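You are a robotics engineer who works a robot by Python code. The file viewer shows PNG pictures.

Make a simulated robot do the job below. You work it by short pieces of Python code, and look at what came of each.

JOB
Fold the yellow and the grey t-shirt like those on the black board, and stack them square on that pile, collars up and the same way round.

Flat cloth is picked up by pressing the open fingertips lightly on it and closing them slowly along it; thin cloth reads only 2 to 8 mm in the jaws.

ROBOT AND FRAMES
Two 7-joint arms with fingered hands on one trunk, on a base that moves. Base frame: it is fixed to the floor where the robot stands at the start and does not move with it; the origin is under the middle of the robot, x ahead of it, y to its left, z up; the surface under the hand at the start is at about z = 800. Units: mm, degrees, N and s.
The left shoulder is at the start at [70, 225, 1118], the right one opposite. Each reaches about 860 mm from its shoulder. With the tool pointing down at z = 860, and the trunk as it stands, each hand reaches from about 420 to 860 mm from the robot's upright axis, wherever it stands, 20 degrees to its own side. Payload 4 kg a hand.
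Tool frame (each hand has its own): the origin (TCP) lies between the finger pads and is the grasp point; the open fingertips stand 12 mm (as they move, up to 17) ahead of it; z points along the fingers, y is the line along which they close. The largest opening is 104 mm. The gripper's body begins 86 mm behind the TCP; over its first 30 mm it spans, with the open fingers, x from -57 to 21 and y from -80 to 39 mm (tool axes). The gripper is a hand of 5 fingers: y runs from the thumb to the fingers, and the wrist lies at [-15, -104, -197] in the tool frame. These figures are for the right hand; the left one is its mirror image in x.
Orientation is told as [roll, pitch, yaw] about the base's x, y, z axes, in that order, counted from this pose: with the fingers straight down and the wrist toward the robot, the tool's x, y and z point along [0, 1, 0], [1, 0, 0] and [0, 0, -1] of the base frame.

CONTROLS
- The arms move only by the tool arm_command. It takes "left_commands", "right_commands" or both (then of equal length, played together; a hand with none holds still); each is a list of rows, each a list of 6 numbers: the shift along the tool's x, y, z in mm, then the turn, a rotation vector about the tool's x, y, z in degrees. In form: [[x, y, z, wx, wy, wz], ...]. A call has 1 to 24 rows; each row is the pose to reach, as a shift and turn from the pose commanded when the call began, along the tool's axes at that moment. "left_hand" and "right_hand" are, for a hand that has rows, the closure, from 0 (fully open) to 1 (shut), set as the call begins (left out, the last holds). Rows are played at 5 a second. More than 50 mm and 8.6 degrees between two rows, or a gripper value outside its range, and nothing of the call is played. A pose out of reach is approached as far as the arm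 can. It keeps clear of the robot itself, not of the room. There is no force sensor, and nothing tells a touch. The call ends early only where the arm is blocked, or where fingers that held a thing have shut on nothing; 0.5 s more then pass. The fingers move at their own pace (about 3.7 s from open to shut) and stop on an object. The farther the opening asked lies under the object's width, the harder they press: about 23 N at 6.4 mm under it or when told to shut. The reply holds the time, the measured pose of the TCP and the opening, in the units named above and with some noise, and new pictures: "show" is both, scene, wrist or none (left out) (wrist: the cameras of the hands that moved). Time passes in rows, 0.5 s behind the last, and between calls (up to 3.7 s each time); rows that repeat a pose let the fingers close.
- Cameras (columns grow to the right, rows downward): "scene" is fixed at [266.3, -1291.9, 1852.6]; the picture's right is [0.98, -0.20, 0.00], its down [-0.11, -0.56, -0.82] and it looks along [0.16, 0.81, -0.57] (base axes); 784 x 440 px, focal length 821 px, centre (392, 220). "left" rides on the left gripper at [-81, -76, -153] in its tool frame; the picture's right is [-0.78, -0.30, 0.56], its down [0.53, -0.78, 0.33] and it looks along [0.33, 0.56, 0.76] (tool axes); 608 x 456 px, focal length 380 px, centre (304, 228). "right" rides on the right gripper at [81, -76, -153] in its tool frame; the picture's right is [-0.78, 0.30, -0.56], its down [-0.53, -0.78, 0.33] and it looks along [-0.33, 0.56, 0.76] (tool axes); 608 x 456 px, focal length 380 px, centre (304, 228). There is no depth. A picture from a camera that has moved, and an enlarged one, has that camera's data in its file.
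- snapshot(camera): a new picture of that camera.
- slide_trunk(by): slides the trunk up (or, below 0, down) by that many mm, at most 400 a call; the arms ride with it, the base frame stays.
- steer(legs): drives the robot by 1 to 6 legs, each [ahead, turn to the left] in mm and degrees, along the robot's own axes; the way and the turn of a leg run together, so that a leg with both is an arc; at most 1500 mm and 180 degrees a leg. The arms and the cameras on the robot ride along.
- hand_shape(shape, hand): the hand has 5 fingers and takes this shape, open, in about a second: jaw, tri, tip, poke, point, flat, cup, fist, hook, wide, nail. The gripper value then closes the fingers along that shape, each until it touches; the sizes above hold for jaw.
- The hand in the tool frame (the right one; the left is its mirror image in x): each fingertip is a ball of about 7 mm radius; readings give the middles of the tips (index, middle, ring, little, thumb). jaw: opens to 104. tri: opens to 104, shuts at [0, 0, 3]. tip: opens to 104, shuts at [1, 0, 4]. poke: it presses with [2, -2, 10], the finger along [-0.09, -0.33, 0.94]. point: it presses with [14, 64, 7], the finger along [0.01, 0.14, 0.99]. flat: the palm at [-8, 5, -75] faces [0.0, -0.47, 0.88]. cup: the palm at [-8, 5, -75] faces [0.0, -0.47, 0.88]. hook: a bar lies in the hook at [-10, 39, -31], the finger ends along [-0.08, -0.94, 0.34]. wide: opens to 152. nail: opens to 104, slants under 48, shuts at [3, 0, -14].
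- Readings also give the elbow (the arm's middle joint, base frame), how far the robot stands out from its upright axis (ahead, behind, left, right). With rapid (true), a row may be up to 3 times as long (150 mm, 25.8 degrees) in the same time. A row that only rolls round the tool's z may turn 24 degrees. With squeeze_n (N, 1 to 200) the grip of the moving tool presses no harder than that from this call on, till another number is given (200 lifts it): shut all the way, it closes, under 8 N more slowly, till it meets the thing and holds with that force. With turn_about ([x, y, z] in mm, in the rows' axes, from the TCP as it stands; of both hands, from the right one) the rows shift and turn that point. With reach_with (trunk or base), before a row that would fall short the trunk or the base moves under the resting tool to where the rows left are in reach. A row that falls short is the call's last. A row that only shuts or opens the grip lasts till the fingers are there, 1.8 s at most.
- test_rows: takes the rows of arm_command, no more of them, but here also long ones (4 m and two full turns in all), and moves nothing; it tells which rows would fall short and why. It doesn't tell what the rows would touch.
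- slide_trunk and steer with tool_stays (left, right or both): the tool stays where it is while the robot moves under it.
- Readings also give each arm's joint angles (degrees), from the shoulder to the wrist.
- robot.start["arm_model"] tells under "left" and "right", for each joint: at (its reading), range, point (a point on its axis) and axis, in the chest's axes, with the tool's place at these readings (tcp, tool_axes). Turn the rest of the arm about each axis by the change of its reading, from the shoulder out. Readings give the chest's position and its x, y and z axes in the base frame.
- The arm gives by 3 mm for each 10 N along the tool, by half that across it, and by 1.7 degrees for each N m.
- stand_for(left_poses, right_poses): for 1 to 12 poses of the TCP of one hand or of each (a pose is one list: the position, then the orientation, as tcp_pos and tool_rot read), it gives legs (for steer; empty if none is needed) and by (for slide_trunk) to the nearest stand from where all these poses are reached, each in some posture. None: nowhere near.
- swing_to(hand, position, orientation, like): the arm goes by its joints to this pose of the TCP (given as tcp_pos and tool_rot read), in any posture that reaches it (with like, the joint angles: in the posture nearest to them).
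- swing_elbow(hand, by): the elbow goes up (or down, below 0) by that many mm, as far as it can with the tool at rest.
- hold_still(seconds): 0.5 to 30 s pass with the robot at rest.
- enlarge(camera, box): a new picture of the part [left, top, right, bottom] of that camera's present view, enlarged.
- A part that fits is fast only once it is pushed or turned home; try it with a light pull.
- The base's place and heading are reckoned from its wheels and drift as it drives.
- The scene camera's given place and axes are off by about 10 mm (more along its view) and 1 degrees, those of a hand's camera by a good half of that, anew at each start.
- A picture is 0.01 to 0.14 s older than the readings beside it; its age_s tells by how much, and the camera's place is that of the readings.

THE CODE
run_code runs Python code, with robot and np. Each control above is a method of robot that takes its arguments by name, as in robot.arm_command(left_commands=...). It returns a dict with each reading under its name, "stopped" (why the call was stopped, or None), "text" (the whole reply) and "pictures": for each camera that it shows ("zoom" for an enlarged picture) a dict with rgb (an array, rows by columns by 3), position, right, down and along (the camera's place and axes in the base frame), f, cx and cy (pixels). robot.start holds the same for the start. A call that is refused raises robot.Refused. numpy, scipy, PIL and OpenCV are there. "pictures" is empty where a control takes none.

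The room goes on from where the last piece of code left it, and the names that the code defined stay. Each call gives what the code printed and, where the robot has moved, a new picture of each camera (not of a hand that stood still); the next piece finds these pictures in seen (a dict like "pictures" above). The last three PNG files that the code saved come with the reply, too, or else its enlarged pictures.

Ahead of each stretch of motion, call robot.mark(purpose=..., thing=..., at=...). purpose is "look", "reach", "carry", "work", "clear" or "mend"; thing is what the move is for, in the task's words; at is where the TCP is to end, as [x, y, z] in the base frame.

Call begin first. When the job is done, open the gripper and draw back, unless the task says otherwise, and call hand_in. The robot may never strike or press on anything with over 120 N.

Request:
begin()

```text
The code runs in /workdir/runs/start0.
clock: 0.0
left_tcp_pos: [558.6, 250.8, 1024.0]
left_tool_rot: [0.0, 0.0, 0.0]
left_width: 103.7
left_shape: jaw
left_fingertips: [[-6.1, 57.9, 2.8], [10.4, 59.3, 4.0], [27.6, 59.8, -0.1], [43.0, 56.5, -19.1], [-0.4, -59.0, 1.8]]
left_joint angles: [70.3, 49.7, -44.5, 110.1, 57.9, -97.7, 44.0]
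left_elbow: [286.0, 467.9, 1056.0]
right_tcp_pos: [466.8, -203.7, 1121.7]
right_tool_rot: [0.4, 0.0, -0.3]
right_width: 103.7
right_shape: jaw
right_fingertips: [[6.7, 57.6, 3.6], [-11.2, 58.9, 3.6], [-27.7, 59.1, 0.3], [-42.8, 56.8, -19.1], [-0.1, -58.9, 2.5]]
right_joint angles: [111.9, 55.4, -74.9, 120.1, 84.0, -96.4, 63.7]
right_elbow: [257.0, -486.0, 1199.0]
trunk travel left (down, up): [-613.0, 327.0]
robot x, y, heading: [-2.1, -2.3, 0.0]
stands out: [640.0, 270.0, 550.0, 560.0]
chest position: [0.2, 0.1, 1117.8]
chest axes: [[1.0, 0.0, -0.0002], [0.0, 1.0, 0.0], [0.0002, 0.0, 1.0]]
at 0 s; pictures: scene, right, left
```

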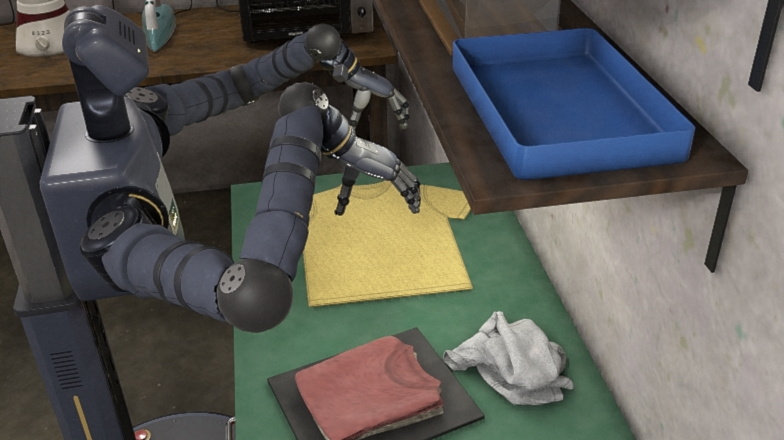

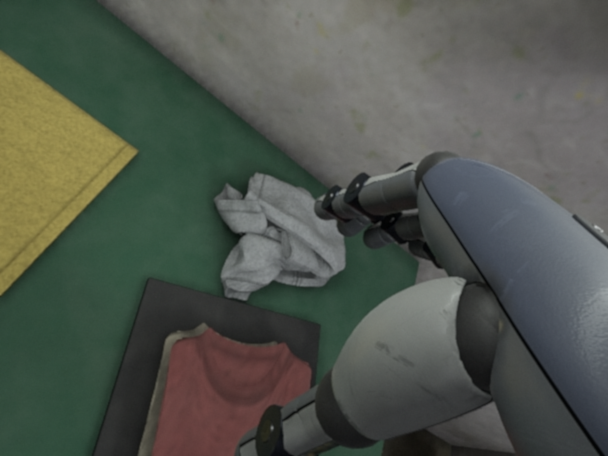

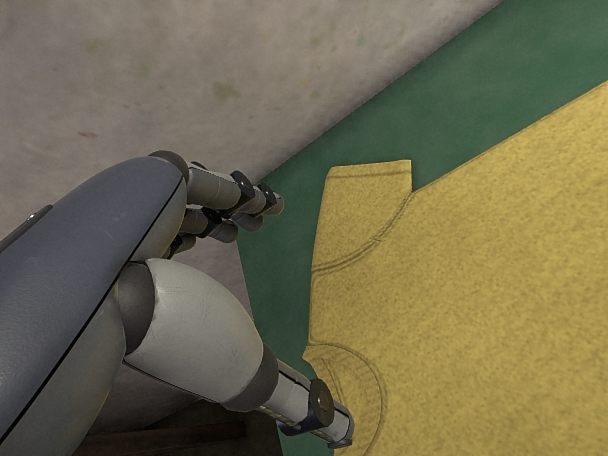

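```python
from PIL import Image
import json
print(robot.start.keys())
for k,v in robot.start['pictures'].items():
    print(k,{a:(b if a!='rgb' else b.shape) for a,b in v.items()})
print(robot.start['arm_model'])
z1=robot.enlarge(camera='scene',box=[250,300,510,440])['pictures']['zoom']
z2=robot.enlarge(camera='scene',box=[420,290,600,420])['pictures']['zoom']
z3=robot.enlarge(camera='scene',box=[230,150,530,320])['pictures']['zoom']
for i,z in enumerate([z1,z2,z3]):
    print({a:(b if a!='rgb' else b.shape) for a,b in z.items()})
    Image.fromarray(z['rgb']).save(f'z{i}.png')
```

```text
dict_keys(['stopped', 'text', 'clock', 'left_tcp_pos', 'left_tool_rot', 'left_width', 'left_shape', 'left_fingertips', 'left_joint angles', 'left_elbow', 'right_tcp_pos', 'right_tool_rot', 'right_width', 'right_shape', 'right_fingertips', 'right_joint angles', 'right_elbow', 'trunk travel left (down, up)', 'robot x, y, heading', 'stands out', 'chest position', 'chest axes', 'pictures', 'arm_model'])
scene {'position': array([  266.3, -1291.9,  1852.6]), 'right': array([ 0.9803, -0.1975,  0.    ]), 'down': array([-0.1125, -0.5585, -0.8218]), 'along': array([ 0.1623,  0.8056, -0.5697]), 'f': 821.1, 'cx': 392.0, 'cy': 220.0, 'age_s': 0.107, 'rgb': (440, 784, 3)}
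right {'position': array([ 391.1, -122.6, 1274.6]), 'right': array([ 0.2905, -0.781 ,  0.5529]), 'down': array([-0.78  , -0.528 , -0.3359]), 'along': array([ 0.5542, -0.3337, -0.7625]), 'f': 379.6, 'cx': 304.0, 'cy': 228.0, 'age_s': 0.019, 'rgb': (456, 608, 3)}
left {'position': array([ 482. ,  168.8, 1176.9]), 'right': array([-0.2954, -0.7769, -0.5561]), 'down': array([-0.7765,  0.5343, -0.334 ]), 'along': array([ 0.5566,  0.3331, -0.7611]), 'f': 379.6, 'cx': 304.0, 'cy': 228.0, 'age_s': 0.036, 'rgb': (456, 608, 3)}
{'left': {'at': [70.33, 49.71, -44.51, 110.08, 57.92, -97.72, 43.99], 'range': [[-66.0, 170.0], [-23.0, 147.0], [-147.0, 147.0], [2.0, 144.0], [-164.0, 164.0], [-115.0, 115.0], [-172.0, 172.0]], 'point': [[69.8, 155.0, 0.1], [69.8, 225.0, 0.1], [130.1, 300.5, -21.5], [285.7, 467.6, -61.9], [350.7, 410.6, -9.4], [453.8, 265.7, 103.7], [486.9, 265.7, 59.8]], 'axis': [[0.0, -1.0, 0.0], [0.3365, 0.0, 0.9417], [-0.609, -0.7628, 0.2176], [0.2764, -0.4612, -0.8432], [-0.4891, 0.6877, -0.5365], [-0.5541, -0.72, -0.4177], [-0.6017, -0.0003, 0.7987]], 'slides': [False, False, False, False, False, False, False], 'tcp': [558.3, 250.7, -93.5], 'tool_axes': [[-0.0008, 1.0, -0.0002], [1.0, 0.0008, -0.0001], [-0.0001, -0.0002, -1.0]]}, 'right': {'at': [111.92, 55.38, -74.92, 120.06, 83.96, -96.38, 63.7], 'range': [[-66.0, 170.0], [-23.0, 147.0], [-147.0, 147.0], [2.0, 144.0], [-164.0, 164.0], [-115.0, 115.0], [-172.0, 172.0]], 'point': [[69.8, -155.0, 0.1], [69.8, -225.0, 0.1], [122.0, -306.5, 21.1], [256.6, -485.6, 80.8], [300.8, -406.4, 125.5], [362.0, -219.4, 201.3], [395.0, -219.3, 157.4]], 'axis': [[0.0, -1.0, 0.0], [0.3734, 0.0, -0.9277], [0.527, -0.8229, 0.2121], [-0.5591, -0.1478, 0.8158], [0.2899, 0.887, 0.3594], [0.7136, -0.4506, 0.5364], [0.6016, 0.0017, -0.7988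]], 'slides': [False, False, False, False, False, False, False], 'tcp': [466.4, -203.7, 4.1], 'tool_axes': [[0.0057, 1.0, 0.0065], [1.0, -0.0057, -0.0004], [-0.0003, 0.0065, -1.0]]}}
{'position': array([  266.3, -1291.9,  1852.6]), 'right': array([ 0.9803, -0.1975,  0.    ]), 'down': array([-0.1125, -0.5585, -0.8218]), 'along': array([ 0.1623,  0.8056, -0.5697]), 'f': 2475.8, 'cx': 428.2, 'cy': -223.4, 'age_s': 0.107, 'rgb': (440, 784, 3)}
{'position': array([  266.3, -1291.9,  1852.6]), 'right': array([ 0.9803, -0.1975,  0.    ]), 'down': array([-0.1125, -0.5585, -0.8218]), 'along': array([ 0.1623,  0.8056, -0.5697]), 'f': 2778.9, 'cx': -7.4, 'cy': -236.9, 'age_s': 0.107, 'rgb': (440, 784, 3)}
{'position': array([  266.3, -1291.9,  1852.6]), 'right': array([ 0.9803, -0.1975,  0.    ]), 'down': array([-0.1125, -0.5585, -0.8218]), 'along': array([ 0.1623,  0.8056, -0.5697]), 'f': 2125.1, 'cx': 423.1, 'cy': 181.2, 'age_s': 0.107, 'rgb': (440, 784, 3)}
at 0 s; pictures: z0.png, z1.png, z2.png
```

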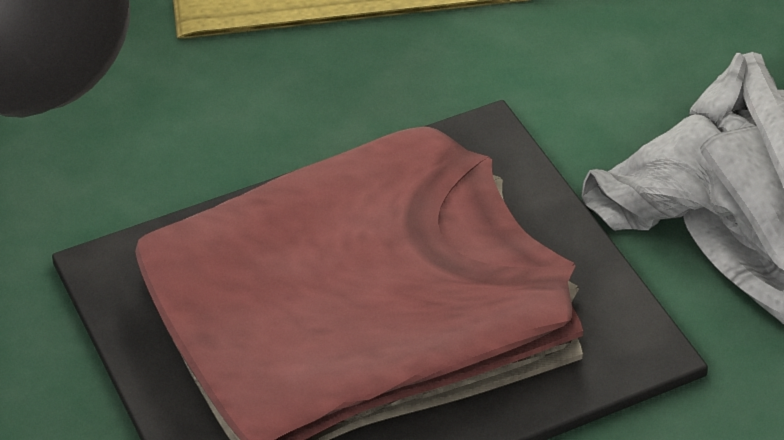

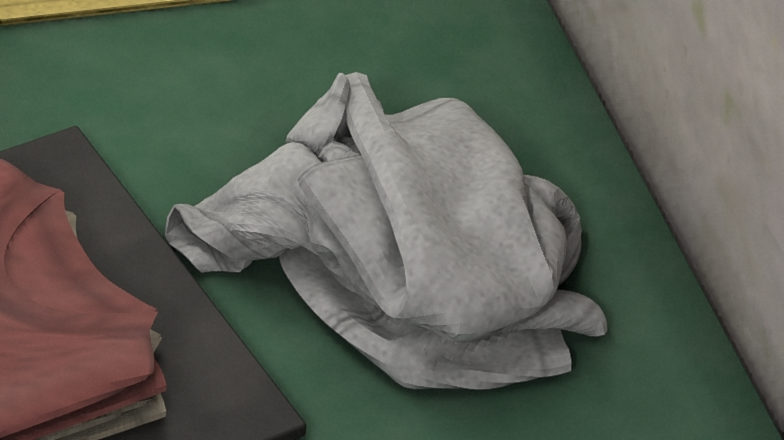

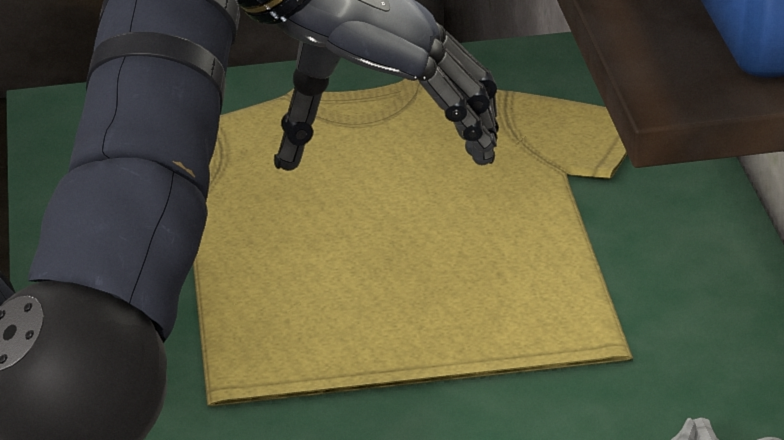

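```python
import cv2
from scipy.spatial.transform import Rotation as Rot
np.set_printoptions(precision=1,suppress=True,linewidth=150)
def ray(p,u,v):
    d=np.array(p['along'])+np.array(p['right'])*(u-p['cx'])/p['f']+np.array(p['down'])*(v-p['cy'])/p['f']
    return np.array(p['position'],float),d/np.linalg.norm(d)
def bp(p,u,v,z=800):
    o,d=ray(p,u,v); return o+d*(z-o[2])/d[2]
def proj(p,X):
    X=np.array(X,float)-np.array(p['position'])
    z=X@np.array(p['along'])
    return np.stack([p['cx']+p['f']*(X@np.array(p['right']))/z,p['cy']+p['f']*(X@np.array(p['down']))/z],-1)
def tri(*obs):
    A=np.zeros((3,3));b=np.zeros(3);rs=[]
    for p,u,v in obs:
        o,d=ray(p,u,v);M=np.eye(3)-np.outer(d,d);A+=M;b+=M@o;rs.append((o,M))
    X=np.linalg.solve(A,b)
    return X,[round(float(np.linalg.norm(M@(X-o))),1) for o,M in rs]
def ortho(p,xr=(200,1100),yr=(-800,700),z=800,s=0.8,grid=100,name=None):
    # picture: up = +x, left = +y
    H=int((xr[1]-xr[0])*s);W=int((yr[1]-yr[0])*s)
    yy,xx=np.meshgrid(yr[1]-np.arange(W)/s,xr[1]-np.arange(H)/s)
    X=np.stack([xx,yy,np.full_like(xx,z)],-1)
    uv=proj(p,X).astype(np.float32)
    dep=(X-np.array(p['position']))@np.array(p['along'])
    uv[dep<1]=-10
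    im=cv2.remap(np.ascontiguousarray(p['rgb']),uv[...,0],uv[...,1],cv2.INTER_CUBIC)
    if grid:
        ov=im.copy()
        for x in range(int(np.ceil(xr[0]/grid))*grid,xr[1]+1,grid):
            r=int((xr[1]-x)*s);cv2.line(ov,(0,r),(W,r),(255,255,255),1)
        for y in range(int(np.ceil(yr[0]/grid))*grid,yr[1]+1,grid):
            c=int((yr[1]-y)*s);cv2.line(ov,(c,0),(c,H),(255,255,255),1)
        im=cv2.addWeighted(im,0.78,ov,0.22,0)
        for x in range(int(np.ceil(xr[0]/grid))*grid,xr[1]+1,grid):
            r=int((xr[1]-x)*s);cv2.putText(im,str(x),(2,r-2),0,0.4,(0,255,255),1)
        for y in range(int(np.ceil(yr[0]/grid))*grid,yr[1]+1,grid):
            c=int((yr[1]-y)*s);cv2.putText(im,str(y),(c+2,12),0,0.4,(0,255,255),1)
    if name: Image.fromarray(im).save(name)
    return im
P0=robot.start['pictures']
for k in P0: ortho(P0[k],name=f'o_{k}.png')
```

```text
at 0 s; pictures: o_scene.png, o_right.png, o_left.png
```

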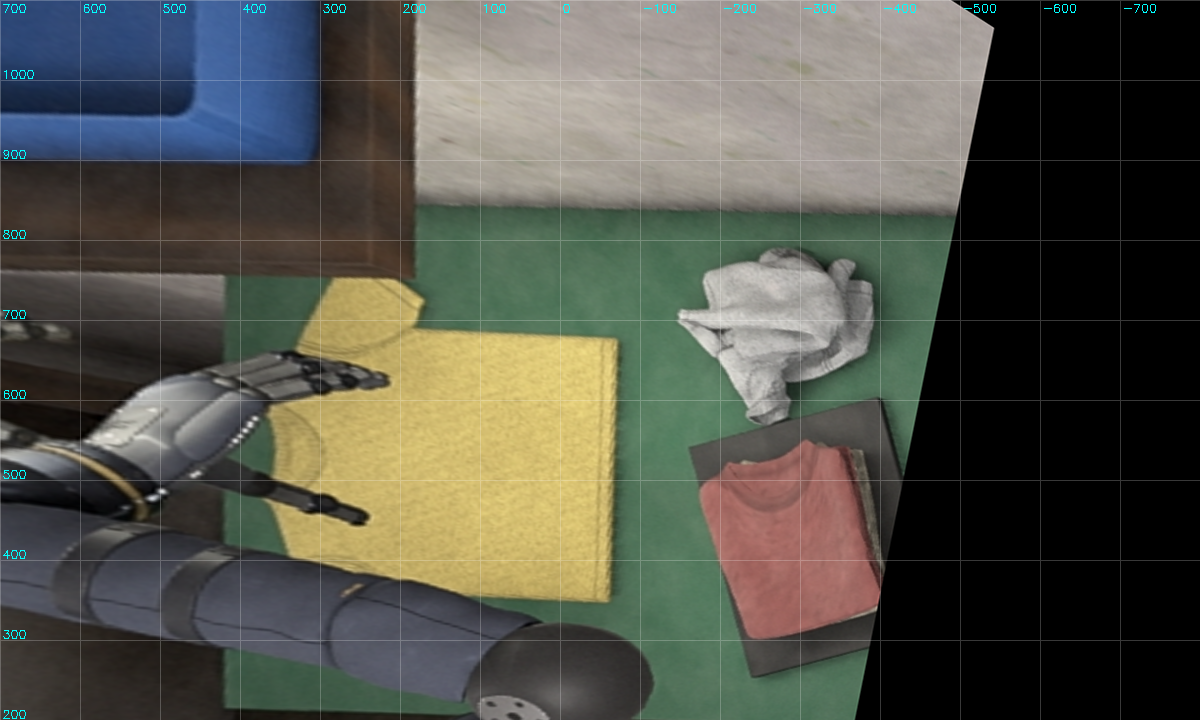

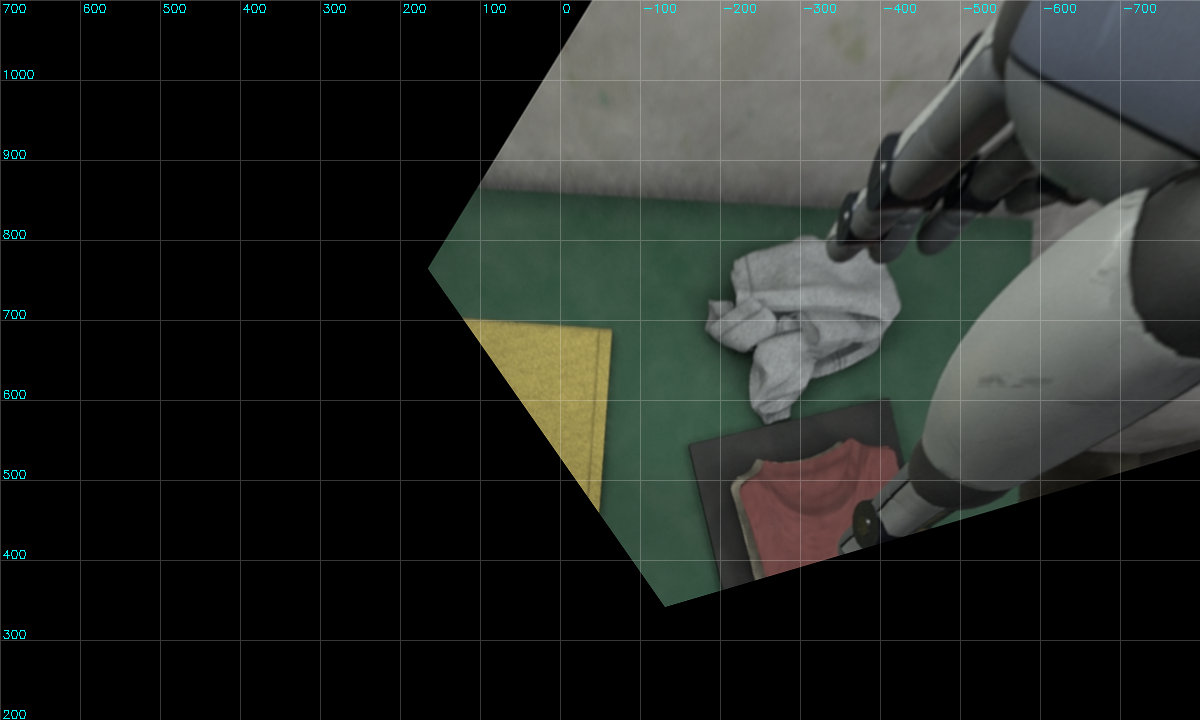

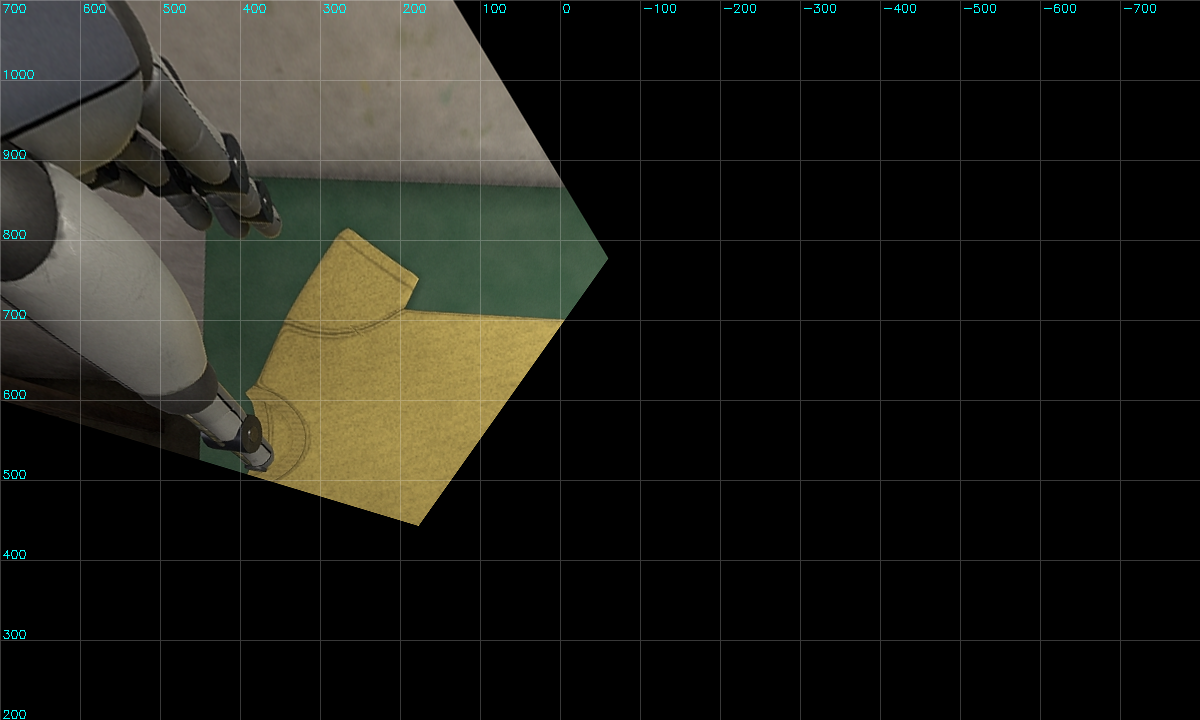

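```python
S=P0['scene']
def hitx(p,u,v,x):
    o,d=ray(p,u,v); return o+d*(x-o[0])/d[0]
for uv in [(747,172),(733,186),(712,270),(765,90)]:
    print(uv,hitx(S,*uv,835),hitx(S,*uv,820))
zs=hitx(S,747,172,830)[2]
for uv in [(747,172),(471,203),(375,0),(565,0)]:
    print(uv,bp(S,*uv,zs))
# pile
R=P0['right']
print('board corner',tri((S,416.5,327.5),(R,149,279)),tri((S,484,416),(R,320,323)))
print('hem corner',tri((S,472,289),(R,138,151)))
print('collar L',tri((S,413,345.5),(R,210,327)),'collar R',tri((S,440.5,382),(R,285,343)))
a=robot.enlarge(camera='left',box=[270,300,430,456])['pictures']['zoom']
b=robot.enlarge(camera='right',box=[110,270,350,456])['pictures']['zoom']
c=robot.enlarge(camera='scene',box=[320,370,460,440])['pictures']['zoom']
for i,z in enumerate([a,b,c]):
    Image.fromarray(z['rgb']).save(f'z{i}.png')
```

```text
(747, 172) [ 835.  -569.5 1352.1] [ 820.  -588.6 1365.3]
(733, 186) [ 835.  -552.2 1321.9] [ 820.  -571.7 1335.9]
(712, 270) [ 835.  -556.9 1196.9] [ 820.  -576.3 1214.2]
(765, 90) [ 835.  -560.6 1452.9] [ 820.  -579.8 1463.4]
(747, 172) [ 830.  -575.9 1356.5]
(471, 203) [ 498.7 -575.4 1356.5]
(375, 0) [ 510.7   69.9 1356.5]
(565, 0) [ 832.7    5.  1356.5]
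board corner (array([ 542.1, -162. ,  799.7]), [0.9, 0.9]) (array([ 601.1, -405.1,  808.2]), [0.3, 0.3])
hem corner (array([682.7, -65.5, 797.3]), [5.9, 5.9])
collar L (array([ 515.1, -246.2,  835.9]), [0.0, 0.0]) collar R (array([ 540. , -344.8,  838.7]), [0.6, 0.6])
at 0 s; pictures: z0.png, z1.png, z2.png
```

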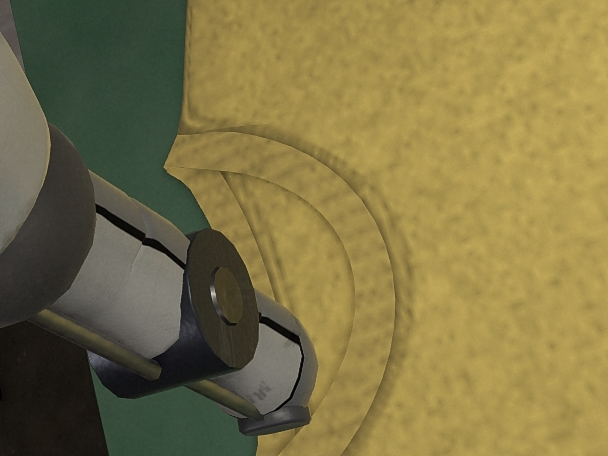

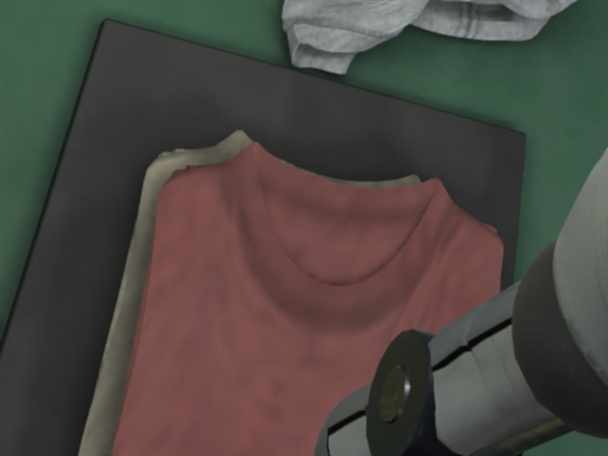

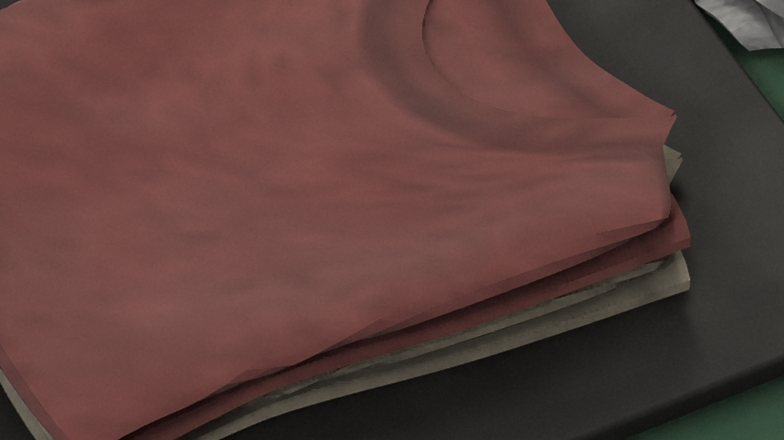

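```python
from scipy.optimize import least_squares
R0=np.array([[0,1,0],[1,0,0],[0,0,-1]],float).T
def RM(rpy): return Rot.from_euler('xyz',rpy,degrees=True).as_matrix()@R0
def RPY(R): return Rot.from_matrix(R@R0.T).as_euler('xyz',degrees=True)
AM=robot.start['arm_model']
def fk(h,q,pts=False):
    m=AM[h];R=np.eye(3);t=np.zeros(3);P=[]
    for i in range(7):
        a=np.array(m['axis'][i]);a=a/np.linalg.norm(a);p=np.array(m['point'][i])
        P.append(R@p+t)
        Ri=Rot.from_rotvec(a*np.radians(q[i]-m['at'][i])).as_matrix()
        t=R@(p-Ri@p)+t;R=R@Ri
    T=R@np.array(m['tcp'])+t;RR=R@np.array(m['tool_axes']).T
    return (T,RR,P) if pts else (T,RR)
st=dict(robot.start)
cmd={}
for h in ('left','right'):
    T,RR=fk(h,AM[h]['at'])
    cmd[h]=(np.array(st[h+'_tcp_pos'],float),RM(st[h+'_tool_rot']))
    print(h,T+np.array(st['chest position']),RPY(RR))
def row(h,p,R):
    p0,Rc=cmd[h]
    return list(Rc.T@(np.array(p,float)-p0))+list(np.degrees(Rot.from_matrix(Rc.T@R).as_rotvec()))
def test(L=None,Rr=None):
    kw={}
    if L: kw['left_commands']=[row('left',p[:3],RM(p[3:])) for p in L]
    if Rr: kw['right_commands']=[row('right',p[:3],RM(p[3:])) for p in Rr]
    r=robot.test_rows(**kw);return r['text']
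print(test([[300,290,900,0,0,0],[300,290,812,0,0,0]],[[380,-40,900,0,0,0],[380,-40,812,0,0,0]]))
print(test([[300,290,900,0,0,-30],[300,290,812,0,0,-30]],[[380,-40,900,0,0,30],[380,-40,812,0,0,30]]))
print(robot.stand_for(left_poses=[[300,290,812,0,0,0],[290,290,1340,0,-30,0],[810,270,820,0,-30,0]],right_poses=[[380,-40,812,0,0,0],[380,-40,1240,0,-30,0],[700,-50,820,0,-30,0]])['text'])
ortho(S,xr=(250,650),yr=(-480,-130),z=838,s=2,grid=50,name='o1.png')
ortho(R,xr=(250,650),yr=(-480,-130),z=838,s=2,grid=50,name='o2.png');
```

```text
left [ 558.5  250.8 1024.3] [-0.  0.  0.]
right [ 466.6 -203.6 1121.9] [ 0.4  0.  -0.3]
left hand would fall short: row 1, 2 (row 1: joint 4 at its end (1 is at the shoulder); short by 113.0 mm and 0.0 degrees; the last pose is in reach with the trunk moved by 100.0 mm; with reach_with the robot looks for a place from which the rows are in reach)
left fingertips at the last pose, as now bent (base frame): [[358.0, 284.0, 809.0], [359.0, 301.0, 808.0], [360.0, 318.0, 812.0], [357.0, 333.0, 831.0], [241.0, 290.0, 810.0]]
right fingertips at the last pose, as now bent (base frame): [[438.0, -34.0, 809.0], [439.0, -51.0, 808.0], [439.0, -68.0, 812.0], [437.0, -83.0, 831.0], [321.0, -40.0, 810.0]]
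left hand would fall short: row 1, 2 (row 1: joint 4 at its end (1 is at the shoulder); short by 81.0 mm and 8.0 degrees; the last pose is in reach with the trunk moved by 50.0 mm; with reach_with the robot looks for a place from which the rows are in reach)
left fingertips at the last pose, as now bent (base frame): [[347.0, 256.0, 809.0], [356.0, 270.0, 808.0], [366.0, 284.0, 812.0], [371.0, 298.0, 831.0], [249.0, 319.0, 810.0]]
right fingertips at the last pose, as now bent (base frame): [[427.0, -6.0, 809.0], [436.0, -20.0, 808.0], [445.0, -35.0, 812.0], [451.0, -49.0, 831.0], [329.0, -70.0, 810.0]]
legs: [[0.0, -63.4], [167.7, 0.0], [0.0, 63.4]]
by: -100.0
at 0 s; pictures: scene, o1.png, o2.png
```

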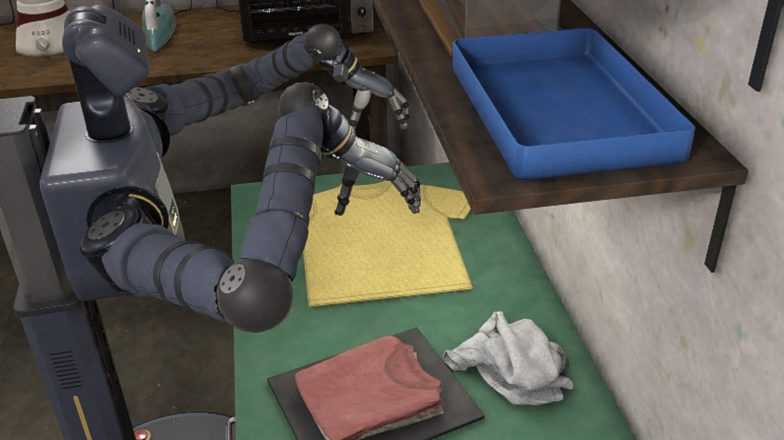

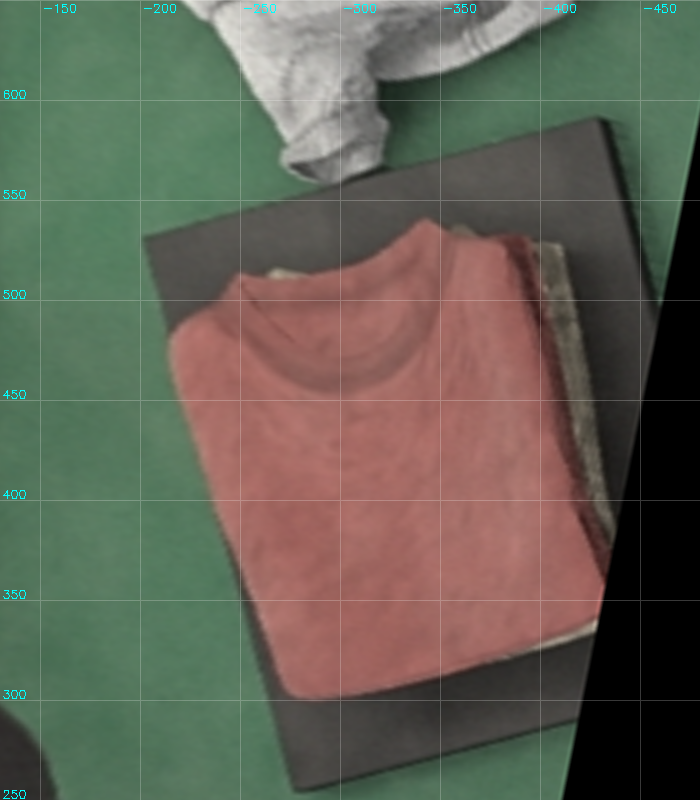

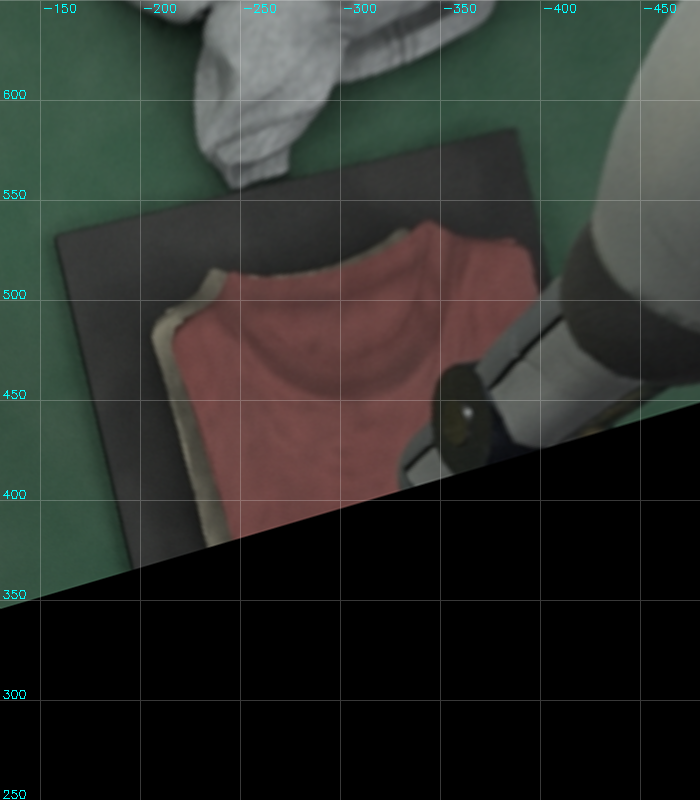

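```python
def ik(h,p,R,chest,q0=None,w=0.02,head=0):
    lo,hi=np.array(AM[h]['range']).T
    q0=np.clip(np.array(AM[h]['at'] if q0 is None else q0,float),lo+1,hi-1)
    Rb=Rot.from_euler('z',head,degrees=True).as_matrix()
    pc=Rb.T@(np.array(p,float)-np.array(chest));Rc=Rb.T@R
    def f(q):
        T,RR=fk(h,q)
        return np.r_[T-pc,200*Rot.from_matrix(RR.T@Rc).as_rotvec(),w*(q-q0)]
    s=least_squares(f,q0,bounds=(lo+3,hi-3) if np.all((q0>lo+3)&(q0<hi-3)) else (lo,hi),max_nfev=60)
    T,RR,P=fk(h,s.x,True)
    return s.x,float(np.linalg.norm(s.fun[:6])),Rb@P[3]+chest,Rb@P[5]+chest
def chk(h,poses,chest,q=None,head=0,v=True):
    out=[]
    for p in poses:
        q,e,el,wr=ik(h,p[:3],RM(p[3:]),np.array(chest,float),q,head=head)
        out.append(e)
        if v: print(h[0],p,'err %.1f'%e,q.round(0),'el',el.round(0),'wr',wr.round(0))
    return out
for chest in ([0,0,1318],[-60,0,1290]):
    print(chest)
    chk('left',[[305,290,810,0,0,0],[320,290,1050,0,0,0],[330,290,1320,0,-10,0],[500,290,1150,0,-20,0],[690,280,950,0,-20,0],[480,280,815,0,0,0]],chest)
    chk('right',[[385,-35,810,0,0,0],[350,-20,1000,0,0,0],[330,-10,1225,0,-10,0],[500,-10,1055,0,-20,0],[690,-20,870,0,-20,0],[570,-20,815,0,0,0]],chest)
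```

```text
[0, 0, 1318]
l [305, 290, 810, 0, 0, 0] err 0.0 [  8.  71. -73. 122. -17. -50.  95.] el [  94.  530. 1193.] wr [ 201.  305. 1007.]
l [320, 290, 1050, 0, 0, 0] err 52.6 [-25. 138. -20. 141.   1. -20. 134.] el [ 189.  453. 1526.] wr [ 275.  352. 1246.]
l [330, 290, 1320, 0, -10, 0] err 63.4 [ 44. 144. -29. 138. -30.  32. 169.] el [ -99.  427. 1518.] wr [ 206.  384. 1481.]
l [500, 290, 1150, 0, -20, 0] err 0.0 [-24. 144.  -3. 136.   4. -39. 141.] el [ 197.  420. 1553.] wr [ 334.  305. 1300.]
l [690, 280, 950, 0, -20, 0] err 87.3 [-63. 144.  17.  97.  -5. -25. 145.] el [ 319.  414. 1424.] wr [ 490.  332. 1178.]
l [480, 280, 815, 0, 0, 0] err 115.2 [-63. 144.   3. 115.  -6. -25. 149.] el [ 317.  418. 1422.] wr [ 377.  340. 1127.]
r [385, -35, 810, 0, 0, 0] err 0.0 [  52.   23. -111.  107.    6.  -80.  108.] el [ 309. -338. 1120.] wr [ 281.  -50. 1007.]
r [350, -20, 1000, 0, 0, 0] err 0.0 [  64.   21.  -97.  134.   26. -108.  106.] el [ 352. -326. 1179.] wr [ 246.  -35. 1197.]
r [330, -10, 1225, 0, -10, 0] err 2.0 [ 110.   12.  -81.  141.   75. -112.  124.] el [ 376. -273. 1434.] wr [ 194.  -23. 1402.]
r [500, -10, 1055, 0, -20, 0] err 0.0 [  96.   16. -118.  121.   27.  -88.  120.] el [ 391. -298. 1341.] wr [ 334.  -25. 1205.]
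r [690, -20, 870, 0, -20, 0] err 0.0 [  74.    4. -126.   59.   16.  -47.  116.] el [ 384. -231. 1216.] wr [ 524.  -35. 1020.]
r [570, -20, 815, 0, 0, 0] err 0.0 [  74.    8. -127.   74.   34.  -50.  108.] el [ 384. -253. 1218.] wr [ 466.  -35. 1012.]
[-60, 0, 1290]
l [305, 290, 810, 0, 0, 0] err 0.0 [ 13.  69. -66. 121.  -1. -50.  83.] el [  49.  527. 1162.] wr [ 201.  305. 1007.]
l [320, 290, 1050, 0, 0, 0] err 19.7 [ 22.  86. -31. 141.  54. -67.  59.] el [  39.  553. 1264.] wr [ 241.  318. 1250.]
l [330, 290, 1320, 0, -10, 0] err 0.0 [ 21. 117.  18. 134. 101. -66.  52.] el [ -27.  517. 1441.] wr [ 193.  305. 1496.]
l [500, 290, 1150, 0, -20, 0] err 0.0 [-39. 119.  30. 124.  38. -44.  88.] el [ 128.  509. 1411.] wr [ 334.  305. 1300.]
l [690, 280, 950, 0, -20, 0] err 102.3 [-63. 144.  21.  90.   1. -20. 139.] el [ 260.  413. 1397.] wr [ 464.  335. 1176.]
l [480, 280, 815, 0, 0, 0] err 104.4 [-63. 144.   8. 109.   1. -22. 143.] el [ 258.  417. 1394.] wr [ 355.  337. 1110.]
r [385, -35, 810, 0, 0, 0] err 0.0 [  57.   24. -106.  103.   13.  -76.  102.] el [ 267. -340. 1117.] wr [ 281.  -50. 1007.]
r [350, -20, 1000, 0, 0, 0] err 0.0 [  72.   24.  -93.  128.   34. -100.  100.] el [ 304. -340. 1193.] wr [ 246.  -35. 1197.]
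r [330, -10, 1225, 0, -10, 0] err 0.0 [ 105.   18.  -76.  133.   68. -112.  107.] el [ 318. -308. 1375.] wr [ 193.  -25. 1401.]
r [500, -10, 1055, 0, -20, 0] err 0.0 [  89.   21. -105.  112.   26.  -84.  102.] el [ 324. -326. 1280.] wr [ 334.  -25. 1205.]
r [690, -20, 870, 0, -20, 0] err 0.0 [  70.    1. -111.   42.   19.  -38.   96.] el [ 317. -212. 1169.] wr [ 524.  -35. 1020.]
r [570, -20, 815, 0, 0, 0] err 0.0 [  70.    9. -112.   63.   38.  -49.   87.] el [ 317. -257. 1171.] wr [ 466.  -35. 1012.]
at 0 s; pictures: none, as the robot has not moved
```

```python
def rod(a,t):
    K=np.array([[0,-a[2],a[1]],[a[2],0,-a[0]],[-a[1],a[0],0]]);return np.eye(3)+np.sin(t)*K+(1-np.cos(t))*K@K
MOD={h:dict(ax=[np.array(a)/np.linalg.norm(a) for a in AM[h]['axis']],pt=np.array(AM[h]['point']),at=np.array(AM[h]['at']),rg=np.array(AM[h]['range']),tcp=np.array(AM[h]['tcp']),R=Rot.from_matrix(np.array(AM[h]['tool_axes']).T).as_matrix()) for h in AM}
def fkj(h,q):
    m=MOD[h];R=np.eye(3);t=np.zeros(3);P=[];A=[]
    for i in range(7):
        p=m['pt'][i];P.append(R@p+t);A.append(R@m['ax'][i])
        Ri=rod(m['ax'][i],np.radians(q[i]-m['at'][i]));t=R@(p-Ri@p)+t;R=R@Ri
    T=R@m['tcp']+t;P=np.array(P);A=np.array(A)
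    return T,R@m['R'],P,np.vstack([np.cross(A,T-P).T,200*A.T])
def ik1(h,pc,Rc,q,it=60):
    lo,hi=MOD[h]['rg'].T;mid=(lo+hi)/2;hw=(hi-lo)/2;q=np.array(q,float)
    for k in range(it):
        T,RR,P,J=fkj(h,q)
        e=np.r_[pc-T,200*Rot.from_matrix(Rc@RR.T).as_rotvec()]
        n=np.linalg.norm(e)
        if n>60:e*=60/n
        Jp=J.T@np.linalg.inv(J@J.T+100*np.eye(6))
        s=(q-mid)/hw;g=-0.25*s**5*(k<it-8)
        q=np.clip(q+np.degrees(Jp@e+(np.eye(7)-np.linalg.pinv(J)@J)@g),lo,hi)
    T,RR,P,J=fkj(h,q)
    return q,np.linalg.norm(np.r_[pc-T,200*Rot.from_matrix(Rc@RR.T).as_rotvec()]),P
QN=np.array([50,45,-60,100,30,-70,70.])
def chk(h,poses,stand,v=True):
    Rb=rod([0,0,1],np.radians(stand[3]));c=np.array(stand[:3],float);out=[]
    lo,hi=MOD[h]['rg'].T
    for p in poses:
        q,e,P=ik1(h,Rb.T@(np.array(p[:3])-c),Rb.T@RM(p[3:]),QN)
        mg=np.minimum(q-lo,hi-q).min() if e<1 else -e
        out.append(round(float(mg)))
        if v: print(h[0],p,'margin %.0f'%mg,q.round(0),'el',(Rb@P[3]+c).round(0),'wr',(Rb@P[5]+c).round(0))
    return out
LP=[[305,290,810,0,0,0],[330,280,1050,0,0,0],[330,260,1320,0,-15,0],[500,250,1150,0,-20,0],[680,250,950,0,-20,0],[480,250,815,0,0,0]]
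RP=[[385,-35,810,0,0,0],[360,-35,1000,0,0,0],[330,-45,1225,0,-25,0],[500,-55,1055,0,-20,0],[670,-55,870,0,-20,0],[570,-55,815,0,0,0]]
for stand in ([-60,0,1268,15],[-90,0,1268,15],[-90,0,1318,15],[-90,0,1218,15],[-120,0,1268,15],[-120,0,1218,10],[-120,0,1268,0]):
    print(stand,chk('left',LP,stand,0),chk('right',RP,stand,0))
chk('left',LP,[-90,0,1268,15]);chk('right',RP,[-90,0,1268,15])
```

```text
[-60, 0, 1268, 15] [27, 9, 16, 31, 35, 52] [27, 3, -61, 14, 55, 49]
[-90, 0, 1268, 15] [32, 15, 21, 38, 28, 48] [31, 8, -42, 19, 52, 52]
[-90, 0, 1318, 15] [40, 17, 14, 38, 21, 45] [39, 11, -66, 22, 48, 53]
[-90, 0, 1218, 15] [25, 15, 28, 40, 31, 51] [24, 6, -8, 18, 55, 47]
[-120, 0, 1268, 15] [37, 21, 26, 45, -7, 44] [36, 12, -19, 25, 49, 54]
[-120, 0, 1218, 10] [26, 17, 29, 42, 33, 54] [30, 15, 5, 27, 44, 50]
[-120, 0, 1268, 0] [27, 10, 16, 31, 50, 59] [39, 25, 8, 32, 23, 31]
l [305, 290, 810, 0, 0, 0] margin 32 [ 29.  50. -66. 112.  17. -55.  55.] el [ -32.  499. 1075.] wr [ 200.  305. 1007.]
l [330, 280, 1050, 0, 0, 0] margin 15 [ 72.  56. -74. 129.  52. -76.  58.] el [  37.  539. 1211.] wr [ 225.  295. 1247.]
l [330, 260, 1320, 0, -15, 0] margin 21 [118.  53. -76. 123.  80. -83.  59.] el [  35.  527. 1372.] wr [ 178.  275. 1483.]
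l [500, 250, 1150, 0, -20, 0] margin 38 [ 77.  37. -67. 106.  39. -70.  52.] el [ 131.  483. 1212.] wr [ 334.  265. 1300.]
l [680, 250, 950, 0, -20, 0] margin 28 [ 67.   5. -67.  37.  35. -29.  30.] el [ 213.  325. 1146.] wr [ 514.  265. 1100.]
l [480, 250, 815, 0, 0, 0] margin 48 [ 47.  25. -68.  78.  29. -53.  41.] el [ 108.  414. 1063.] wr [ 375.  265. 1012.]
r [385, -35, 810, 0, 0, 0] margin 31 [ 25.  38. -63. 113.   2. -82.  80.] el [ 203. -350. 1026.] wr [ 281.  -50. 1007.]
r [360, -35, 1000, 0, 0, 0] margin 8 [ 80.  46. -96. 136.  40. -97. 106.] el [ 326. -352. 1223.] wr [ 256.  -50. 1197.]
r [330, -45, 1225, 0, -25, 0] margin -42 [ 137.   38. -104.  144.   70. -101.  122.] el [ 267. -331. 1464.] wr [ 177.  -46. 1380.]
r [500, -55, 1055, 0, -20, 0] margin 19 [ 62.  49. -70. 125.  17. -91.  81.] el [ 296. -376. 1166.] wr [ 334.  -70. 1205.]
r [670, -55, 870, 0, -20, 0] margin 52 [ 45.  29. -57.  70.  -0. -51.  70.] el [ 285. -284. 1068.] wr [ 504.  -70. 1020.]
r [570, -55, 815, 0, 0, 0] margin 52 [ 44.  34. -63.  80.  20. -63.  65.] el [ 275. -309. 1069.] wr [ 466.  -70. 1012.]
at 0 s; pictures: none, as the robot has not moved
```

```python
LOG=[]
def upd(r):
    global st
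    for k,v in r.items():
        if k not in('pictures','text'): st[k]=v
    if r.get('stopped'): print('STOPPED:',r['stopped'])
    return r
def sync(h=None):
    for k in ([h] if h else ['left','right']): cmd[k]=(np.array(st[k+'_tcp_pos'],float),RM(st[k+'_tool_rot']))
def show():
    for h in('left','right'):
        print(h,st[h+'_tcp_pos'],st[h+'_tool_rot'],'w',st[h+'_width'],'cmd',cmd[h][0],'q',np.round(st[h+'_joint angles']))
    print('base',st['robot x, y, heading'],'chest',st['chest position'],'t',st['clock'])
def snap(tag=None,cams=('scene','left','right')):
    d={c:robot.snapshot(camera=c)['pictures'][c] for c in cams}
    LOG.append((tag,d,dict(st)));return d
# keep sharp views of the start for calibration
def zoom(c,box,name=None):
    z=robot.enlarge(camera=c,box=[float(b) for b in box])['pictures']['zoom']
    if name: Image.fromarray(z['rgb']).save(name)
    return z
LOG.append(('start',P0,dict(st)))
Zs0=zoom('scene',[320,150,450,230])
robot.mark(purpose='reach',thing='yellow t-shirt',at=[438,251,1154])
upd(robot.steer(legs=[[-120,0]]))
upd(robot.slide_trunk(by=130))
sync();show()
P1=snap('back')
```

```text
left [439.7, 250.2, 1153.0] [0.0, 0.1, 0.0] w 103.7 cmd [ 439.7  250.2 1153. ] q [ 70.  50. -45. 110.  58. -98.  44.]
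right [346.6, -203.8, 1250.9] [0.4, 0.1, -0.4] w 103.7 cmd [ 346.6 -203.8 1250.9] q [112.  55. -75. 120.  84. -96.  64.]
base [-120.8, 1.1, -0.3] chest [-119.2, 0.2, 1247.0] t 3.9
at 4 s; pictures: scene, right, left, 012_zoom.png
```

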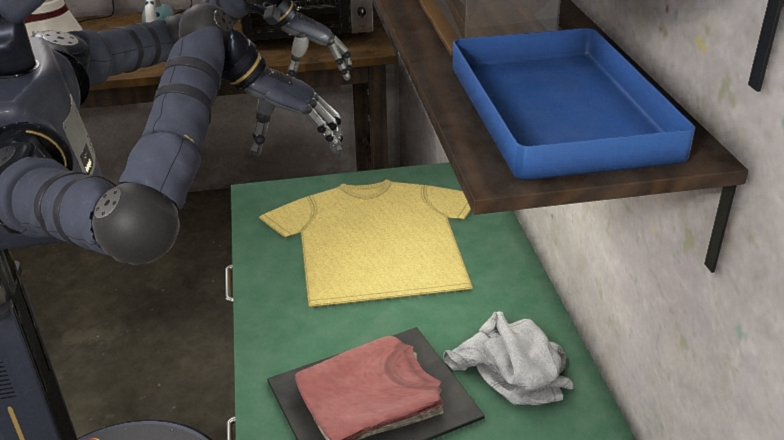

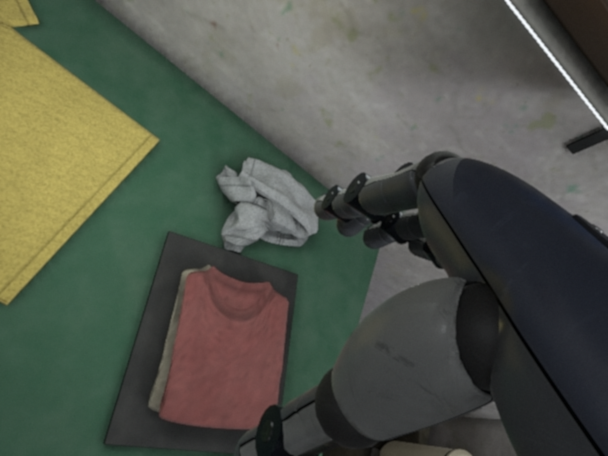

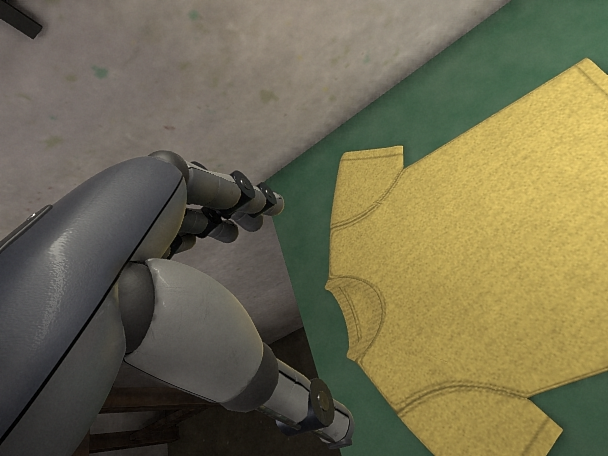

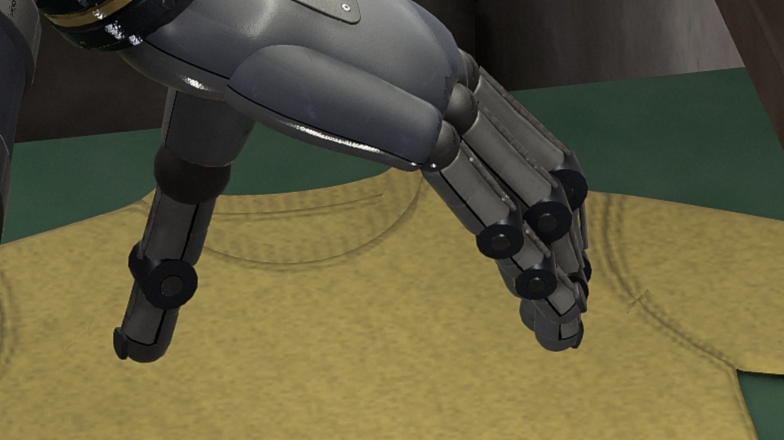

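```python
def crop(p,box,s=4,name=None,step=10):
    l,t,r,b=box
    im=cv2.resize(p['rgb'][t:b,l:r],None,fx=s,fy=s,interpolation=cv2.INTER_CUBIC)
    if name: Image.fromarray(im).save(name)
    return im
def refine(p,u,v,ch='y',w=4):
    im=p['rgb'].astype(np.float32)
    g=im[...,0] if ch=='y' else im[...,1]
    c=cv2.cornerSubPix(np.ascontiguousarray(g),np.array([[[u,v]]],np.float32),(w,w),(-1,-1),(3,40,0.01))[0,0]
    return c+0.5
V={'s':P1['scene'],'l0':P0['left'],'l1':P1['left'],'r0':P0['right'],'r1':P1['right']}
pk={'HF':{'s':(472,289),'r0':(138,151),'r1':(158,140),'l1':(586,57)},
'HN':{'s':(309,306),'r1':(6,305)},
'SFl':{'s':(464,218),'r1':(38,24),'l0':(411,159),'l1':(403,146)},
'AF':{'s':(448,218),'r1':(13,28),'l0':(412,192),'l1':(403,168)},
'SFt':{'l0':(329,167),'l1':(342,153)},
'SNl':{'s':(284,237),'l1':(562,430)},
'AN':{'s':(301,232),'l1':(529,397)},
'NF':{'s':(387,180),'l0':(303,357),'l1':(325,288)},
'NN':{'s':(342,184),'l1':(347,356)},
'B1':{'s':(416,327),'r0':(149,279),'r1':(169,231)},
'B2':{'s':(484,416),'r0':(320,323),'r1':(297,274)},
'B3':{'s':(267,378),'r1':(104,443)}}
OBS=[];tiles=[]
for n,d in pk.items():
    for k,(u,v) in d.items():
        c=refine(V[k],u,v,'g' if n[0]=='B' else 'y')
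        if np.hypot(c[0]-u,c[1]-v)>2.5: c=np.array([u+.5,v+.5])
        OBS.append([n,k,float(c[0]),float(c[1])])
        pad=cv2.copyMakeBorder(V[k]['rgb'],20,20,20,20,cv2.BORDER_CONSTANT)
        t=cv2.resize(pad[v+8:v+32,u+8:u+32],None,fx=6,fy=6,interpolation=cv2.INTER_CUBIC)
        cv2.drawMarker(t,(int((c[0]-u+12)*6),int((c[1]-v+12)*6)),(255,0,0),0,9,1);cv2.putText(t,n+' '+k,(2,12),0,0.45,(255,255,255),1)
        tiles.append(t)
while len(tiles)%8: tiles.append(np.zeros_like(tiles[0]))
Image.fromarray(np.vstack([np.hstack(tiles[i:i+8]) for i in range(0,len(tiles),8)])).save('t.png')
Zs1=zoom('scene',[235,50,365,165],'z1.png')
for h in('left','right'):
    p,Rr=np.array(st[h+'_tcp_pos']),RM(st[h+'_tool_rot'])
    print(h,proj(Zs1,p+np.array(st[h+'_fingertips'])@Rr.T))
s0=LOG[0][2];print(proj(Zs0,np.array(s0['right_tcp_pos'])+np.array(s0['right_fingertips'])@RM(s0['right_tool_rot']).T))
```

```text
left [[600.3  75.5]
 [598.   64.8]
 [593.6  44.7]
 [582.2   1. ]
 [380.   87.3]]
right [[540.4 325.2]
 [550.  346.9]
 [556.3 360.1]
 [554.3 335.8]
 [246.3 358.3]]
[[554.5 261.1]
 [571.9 293.7]
 [585.1 315.4]
 [590.3 289.3]
 [169.5 312.7]]
at 4 s; pictures: t.png, z1.png
```

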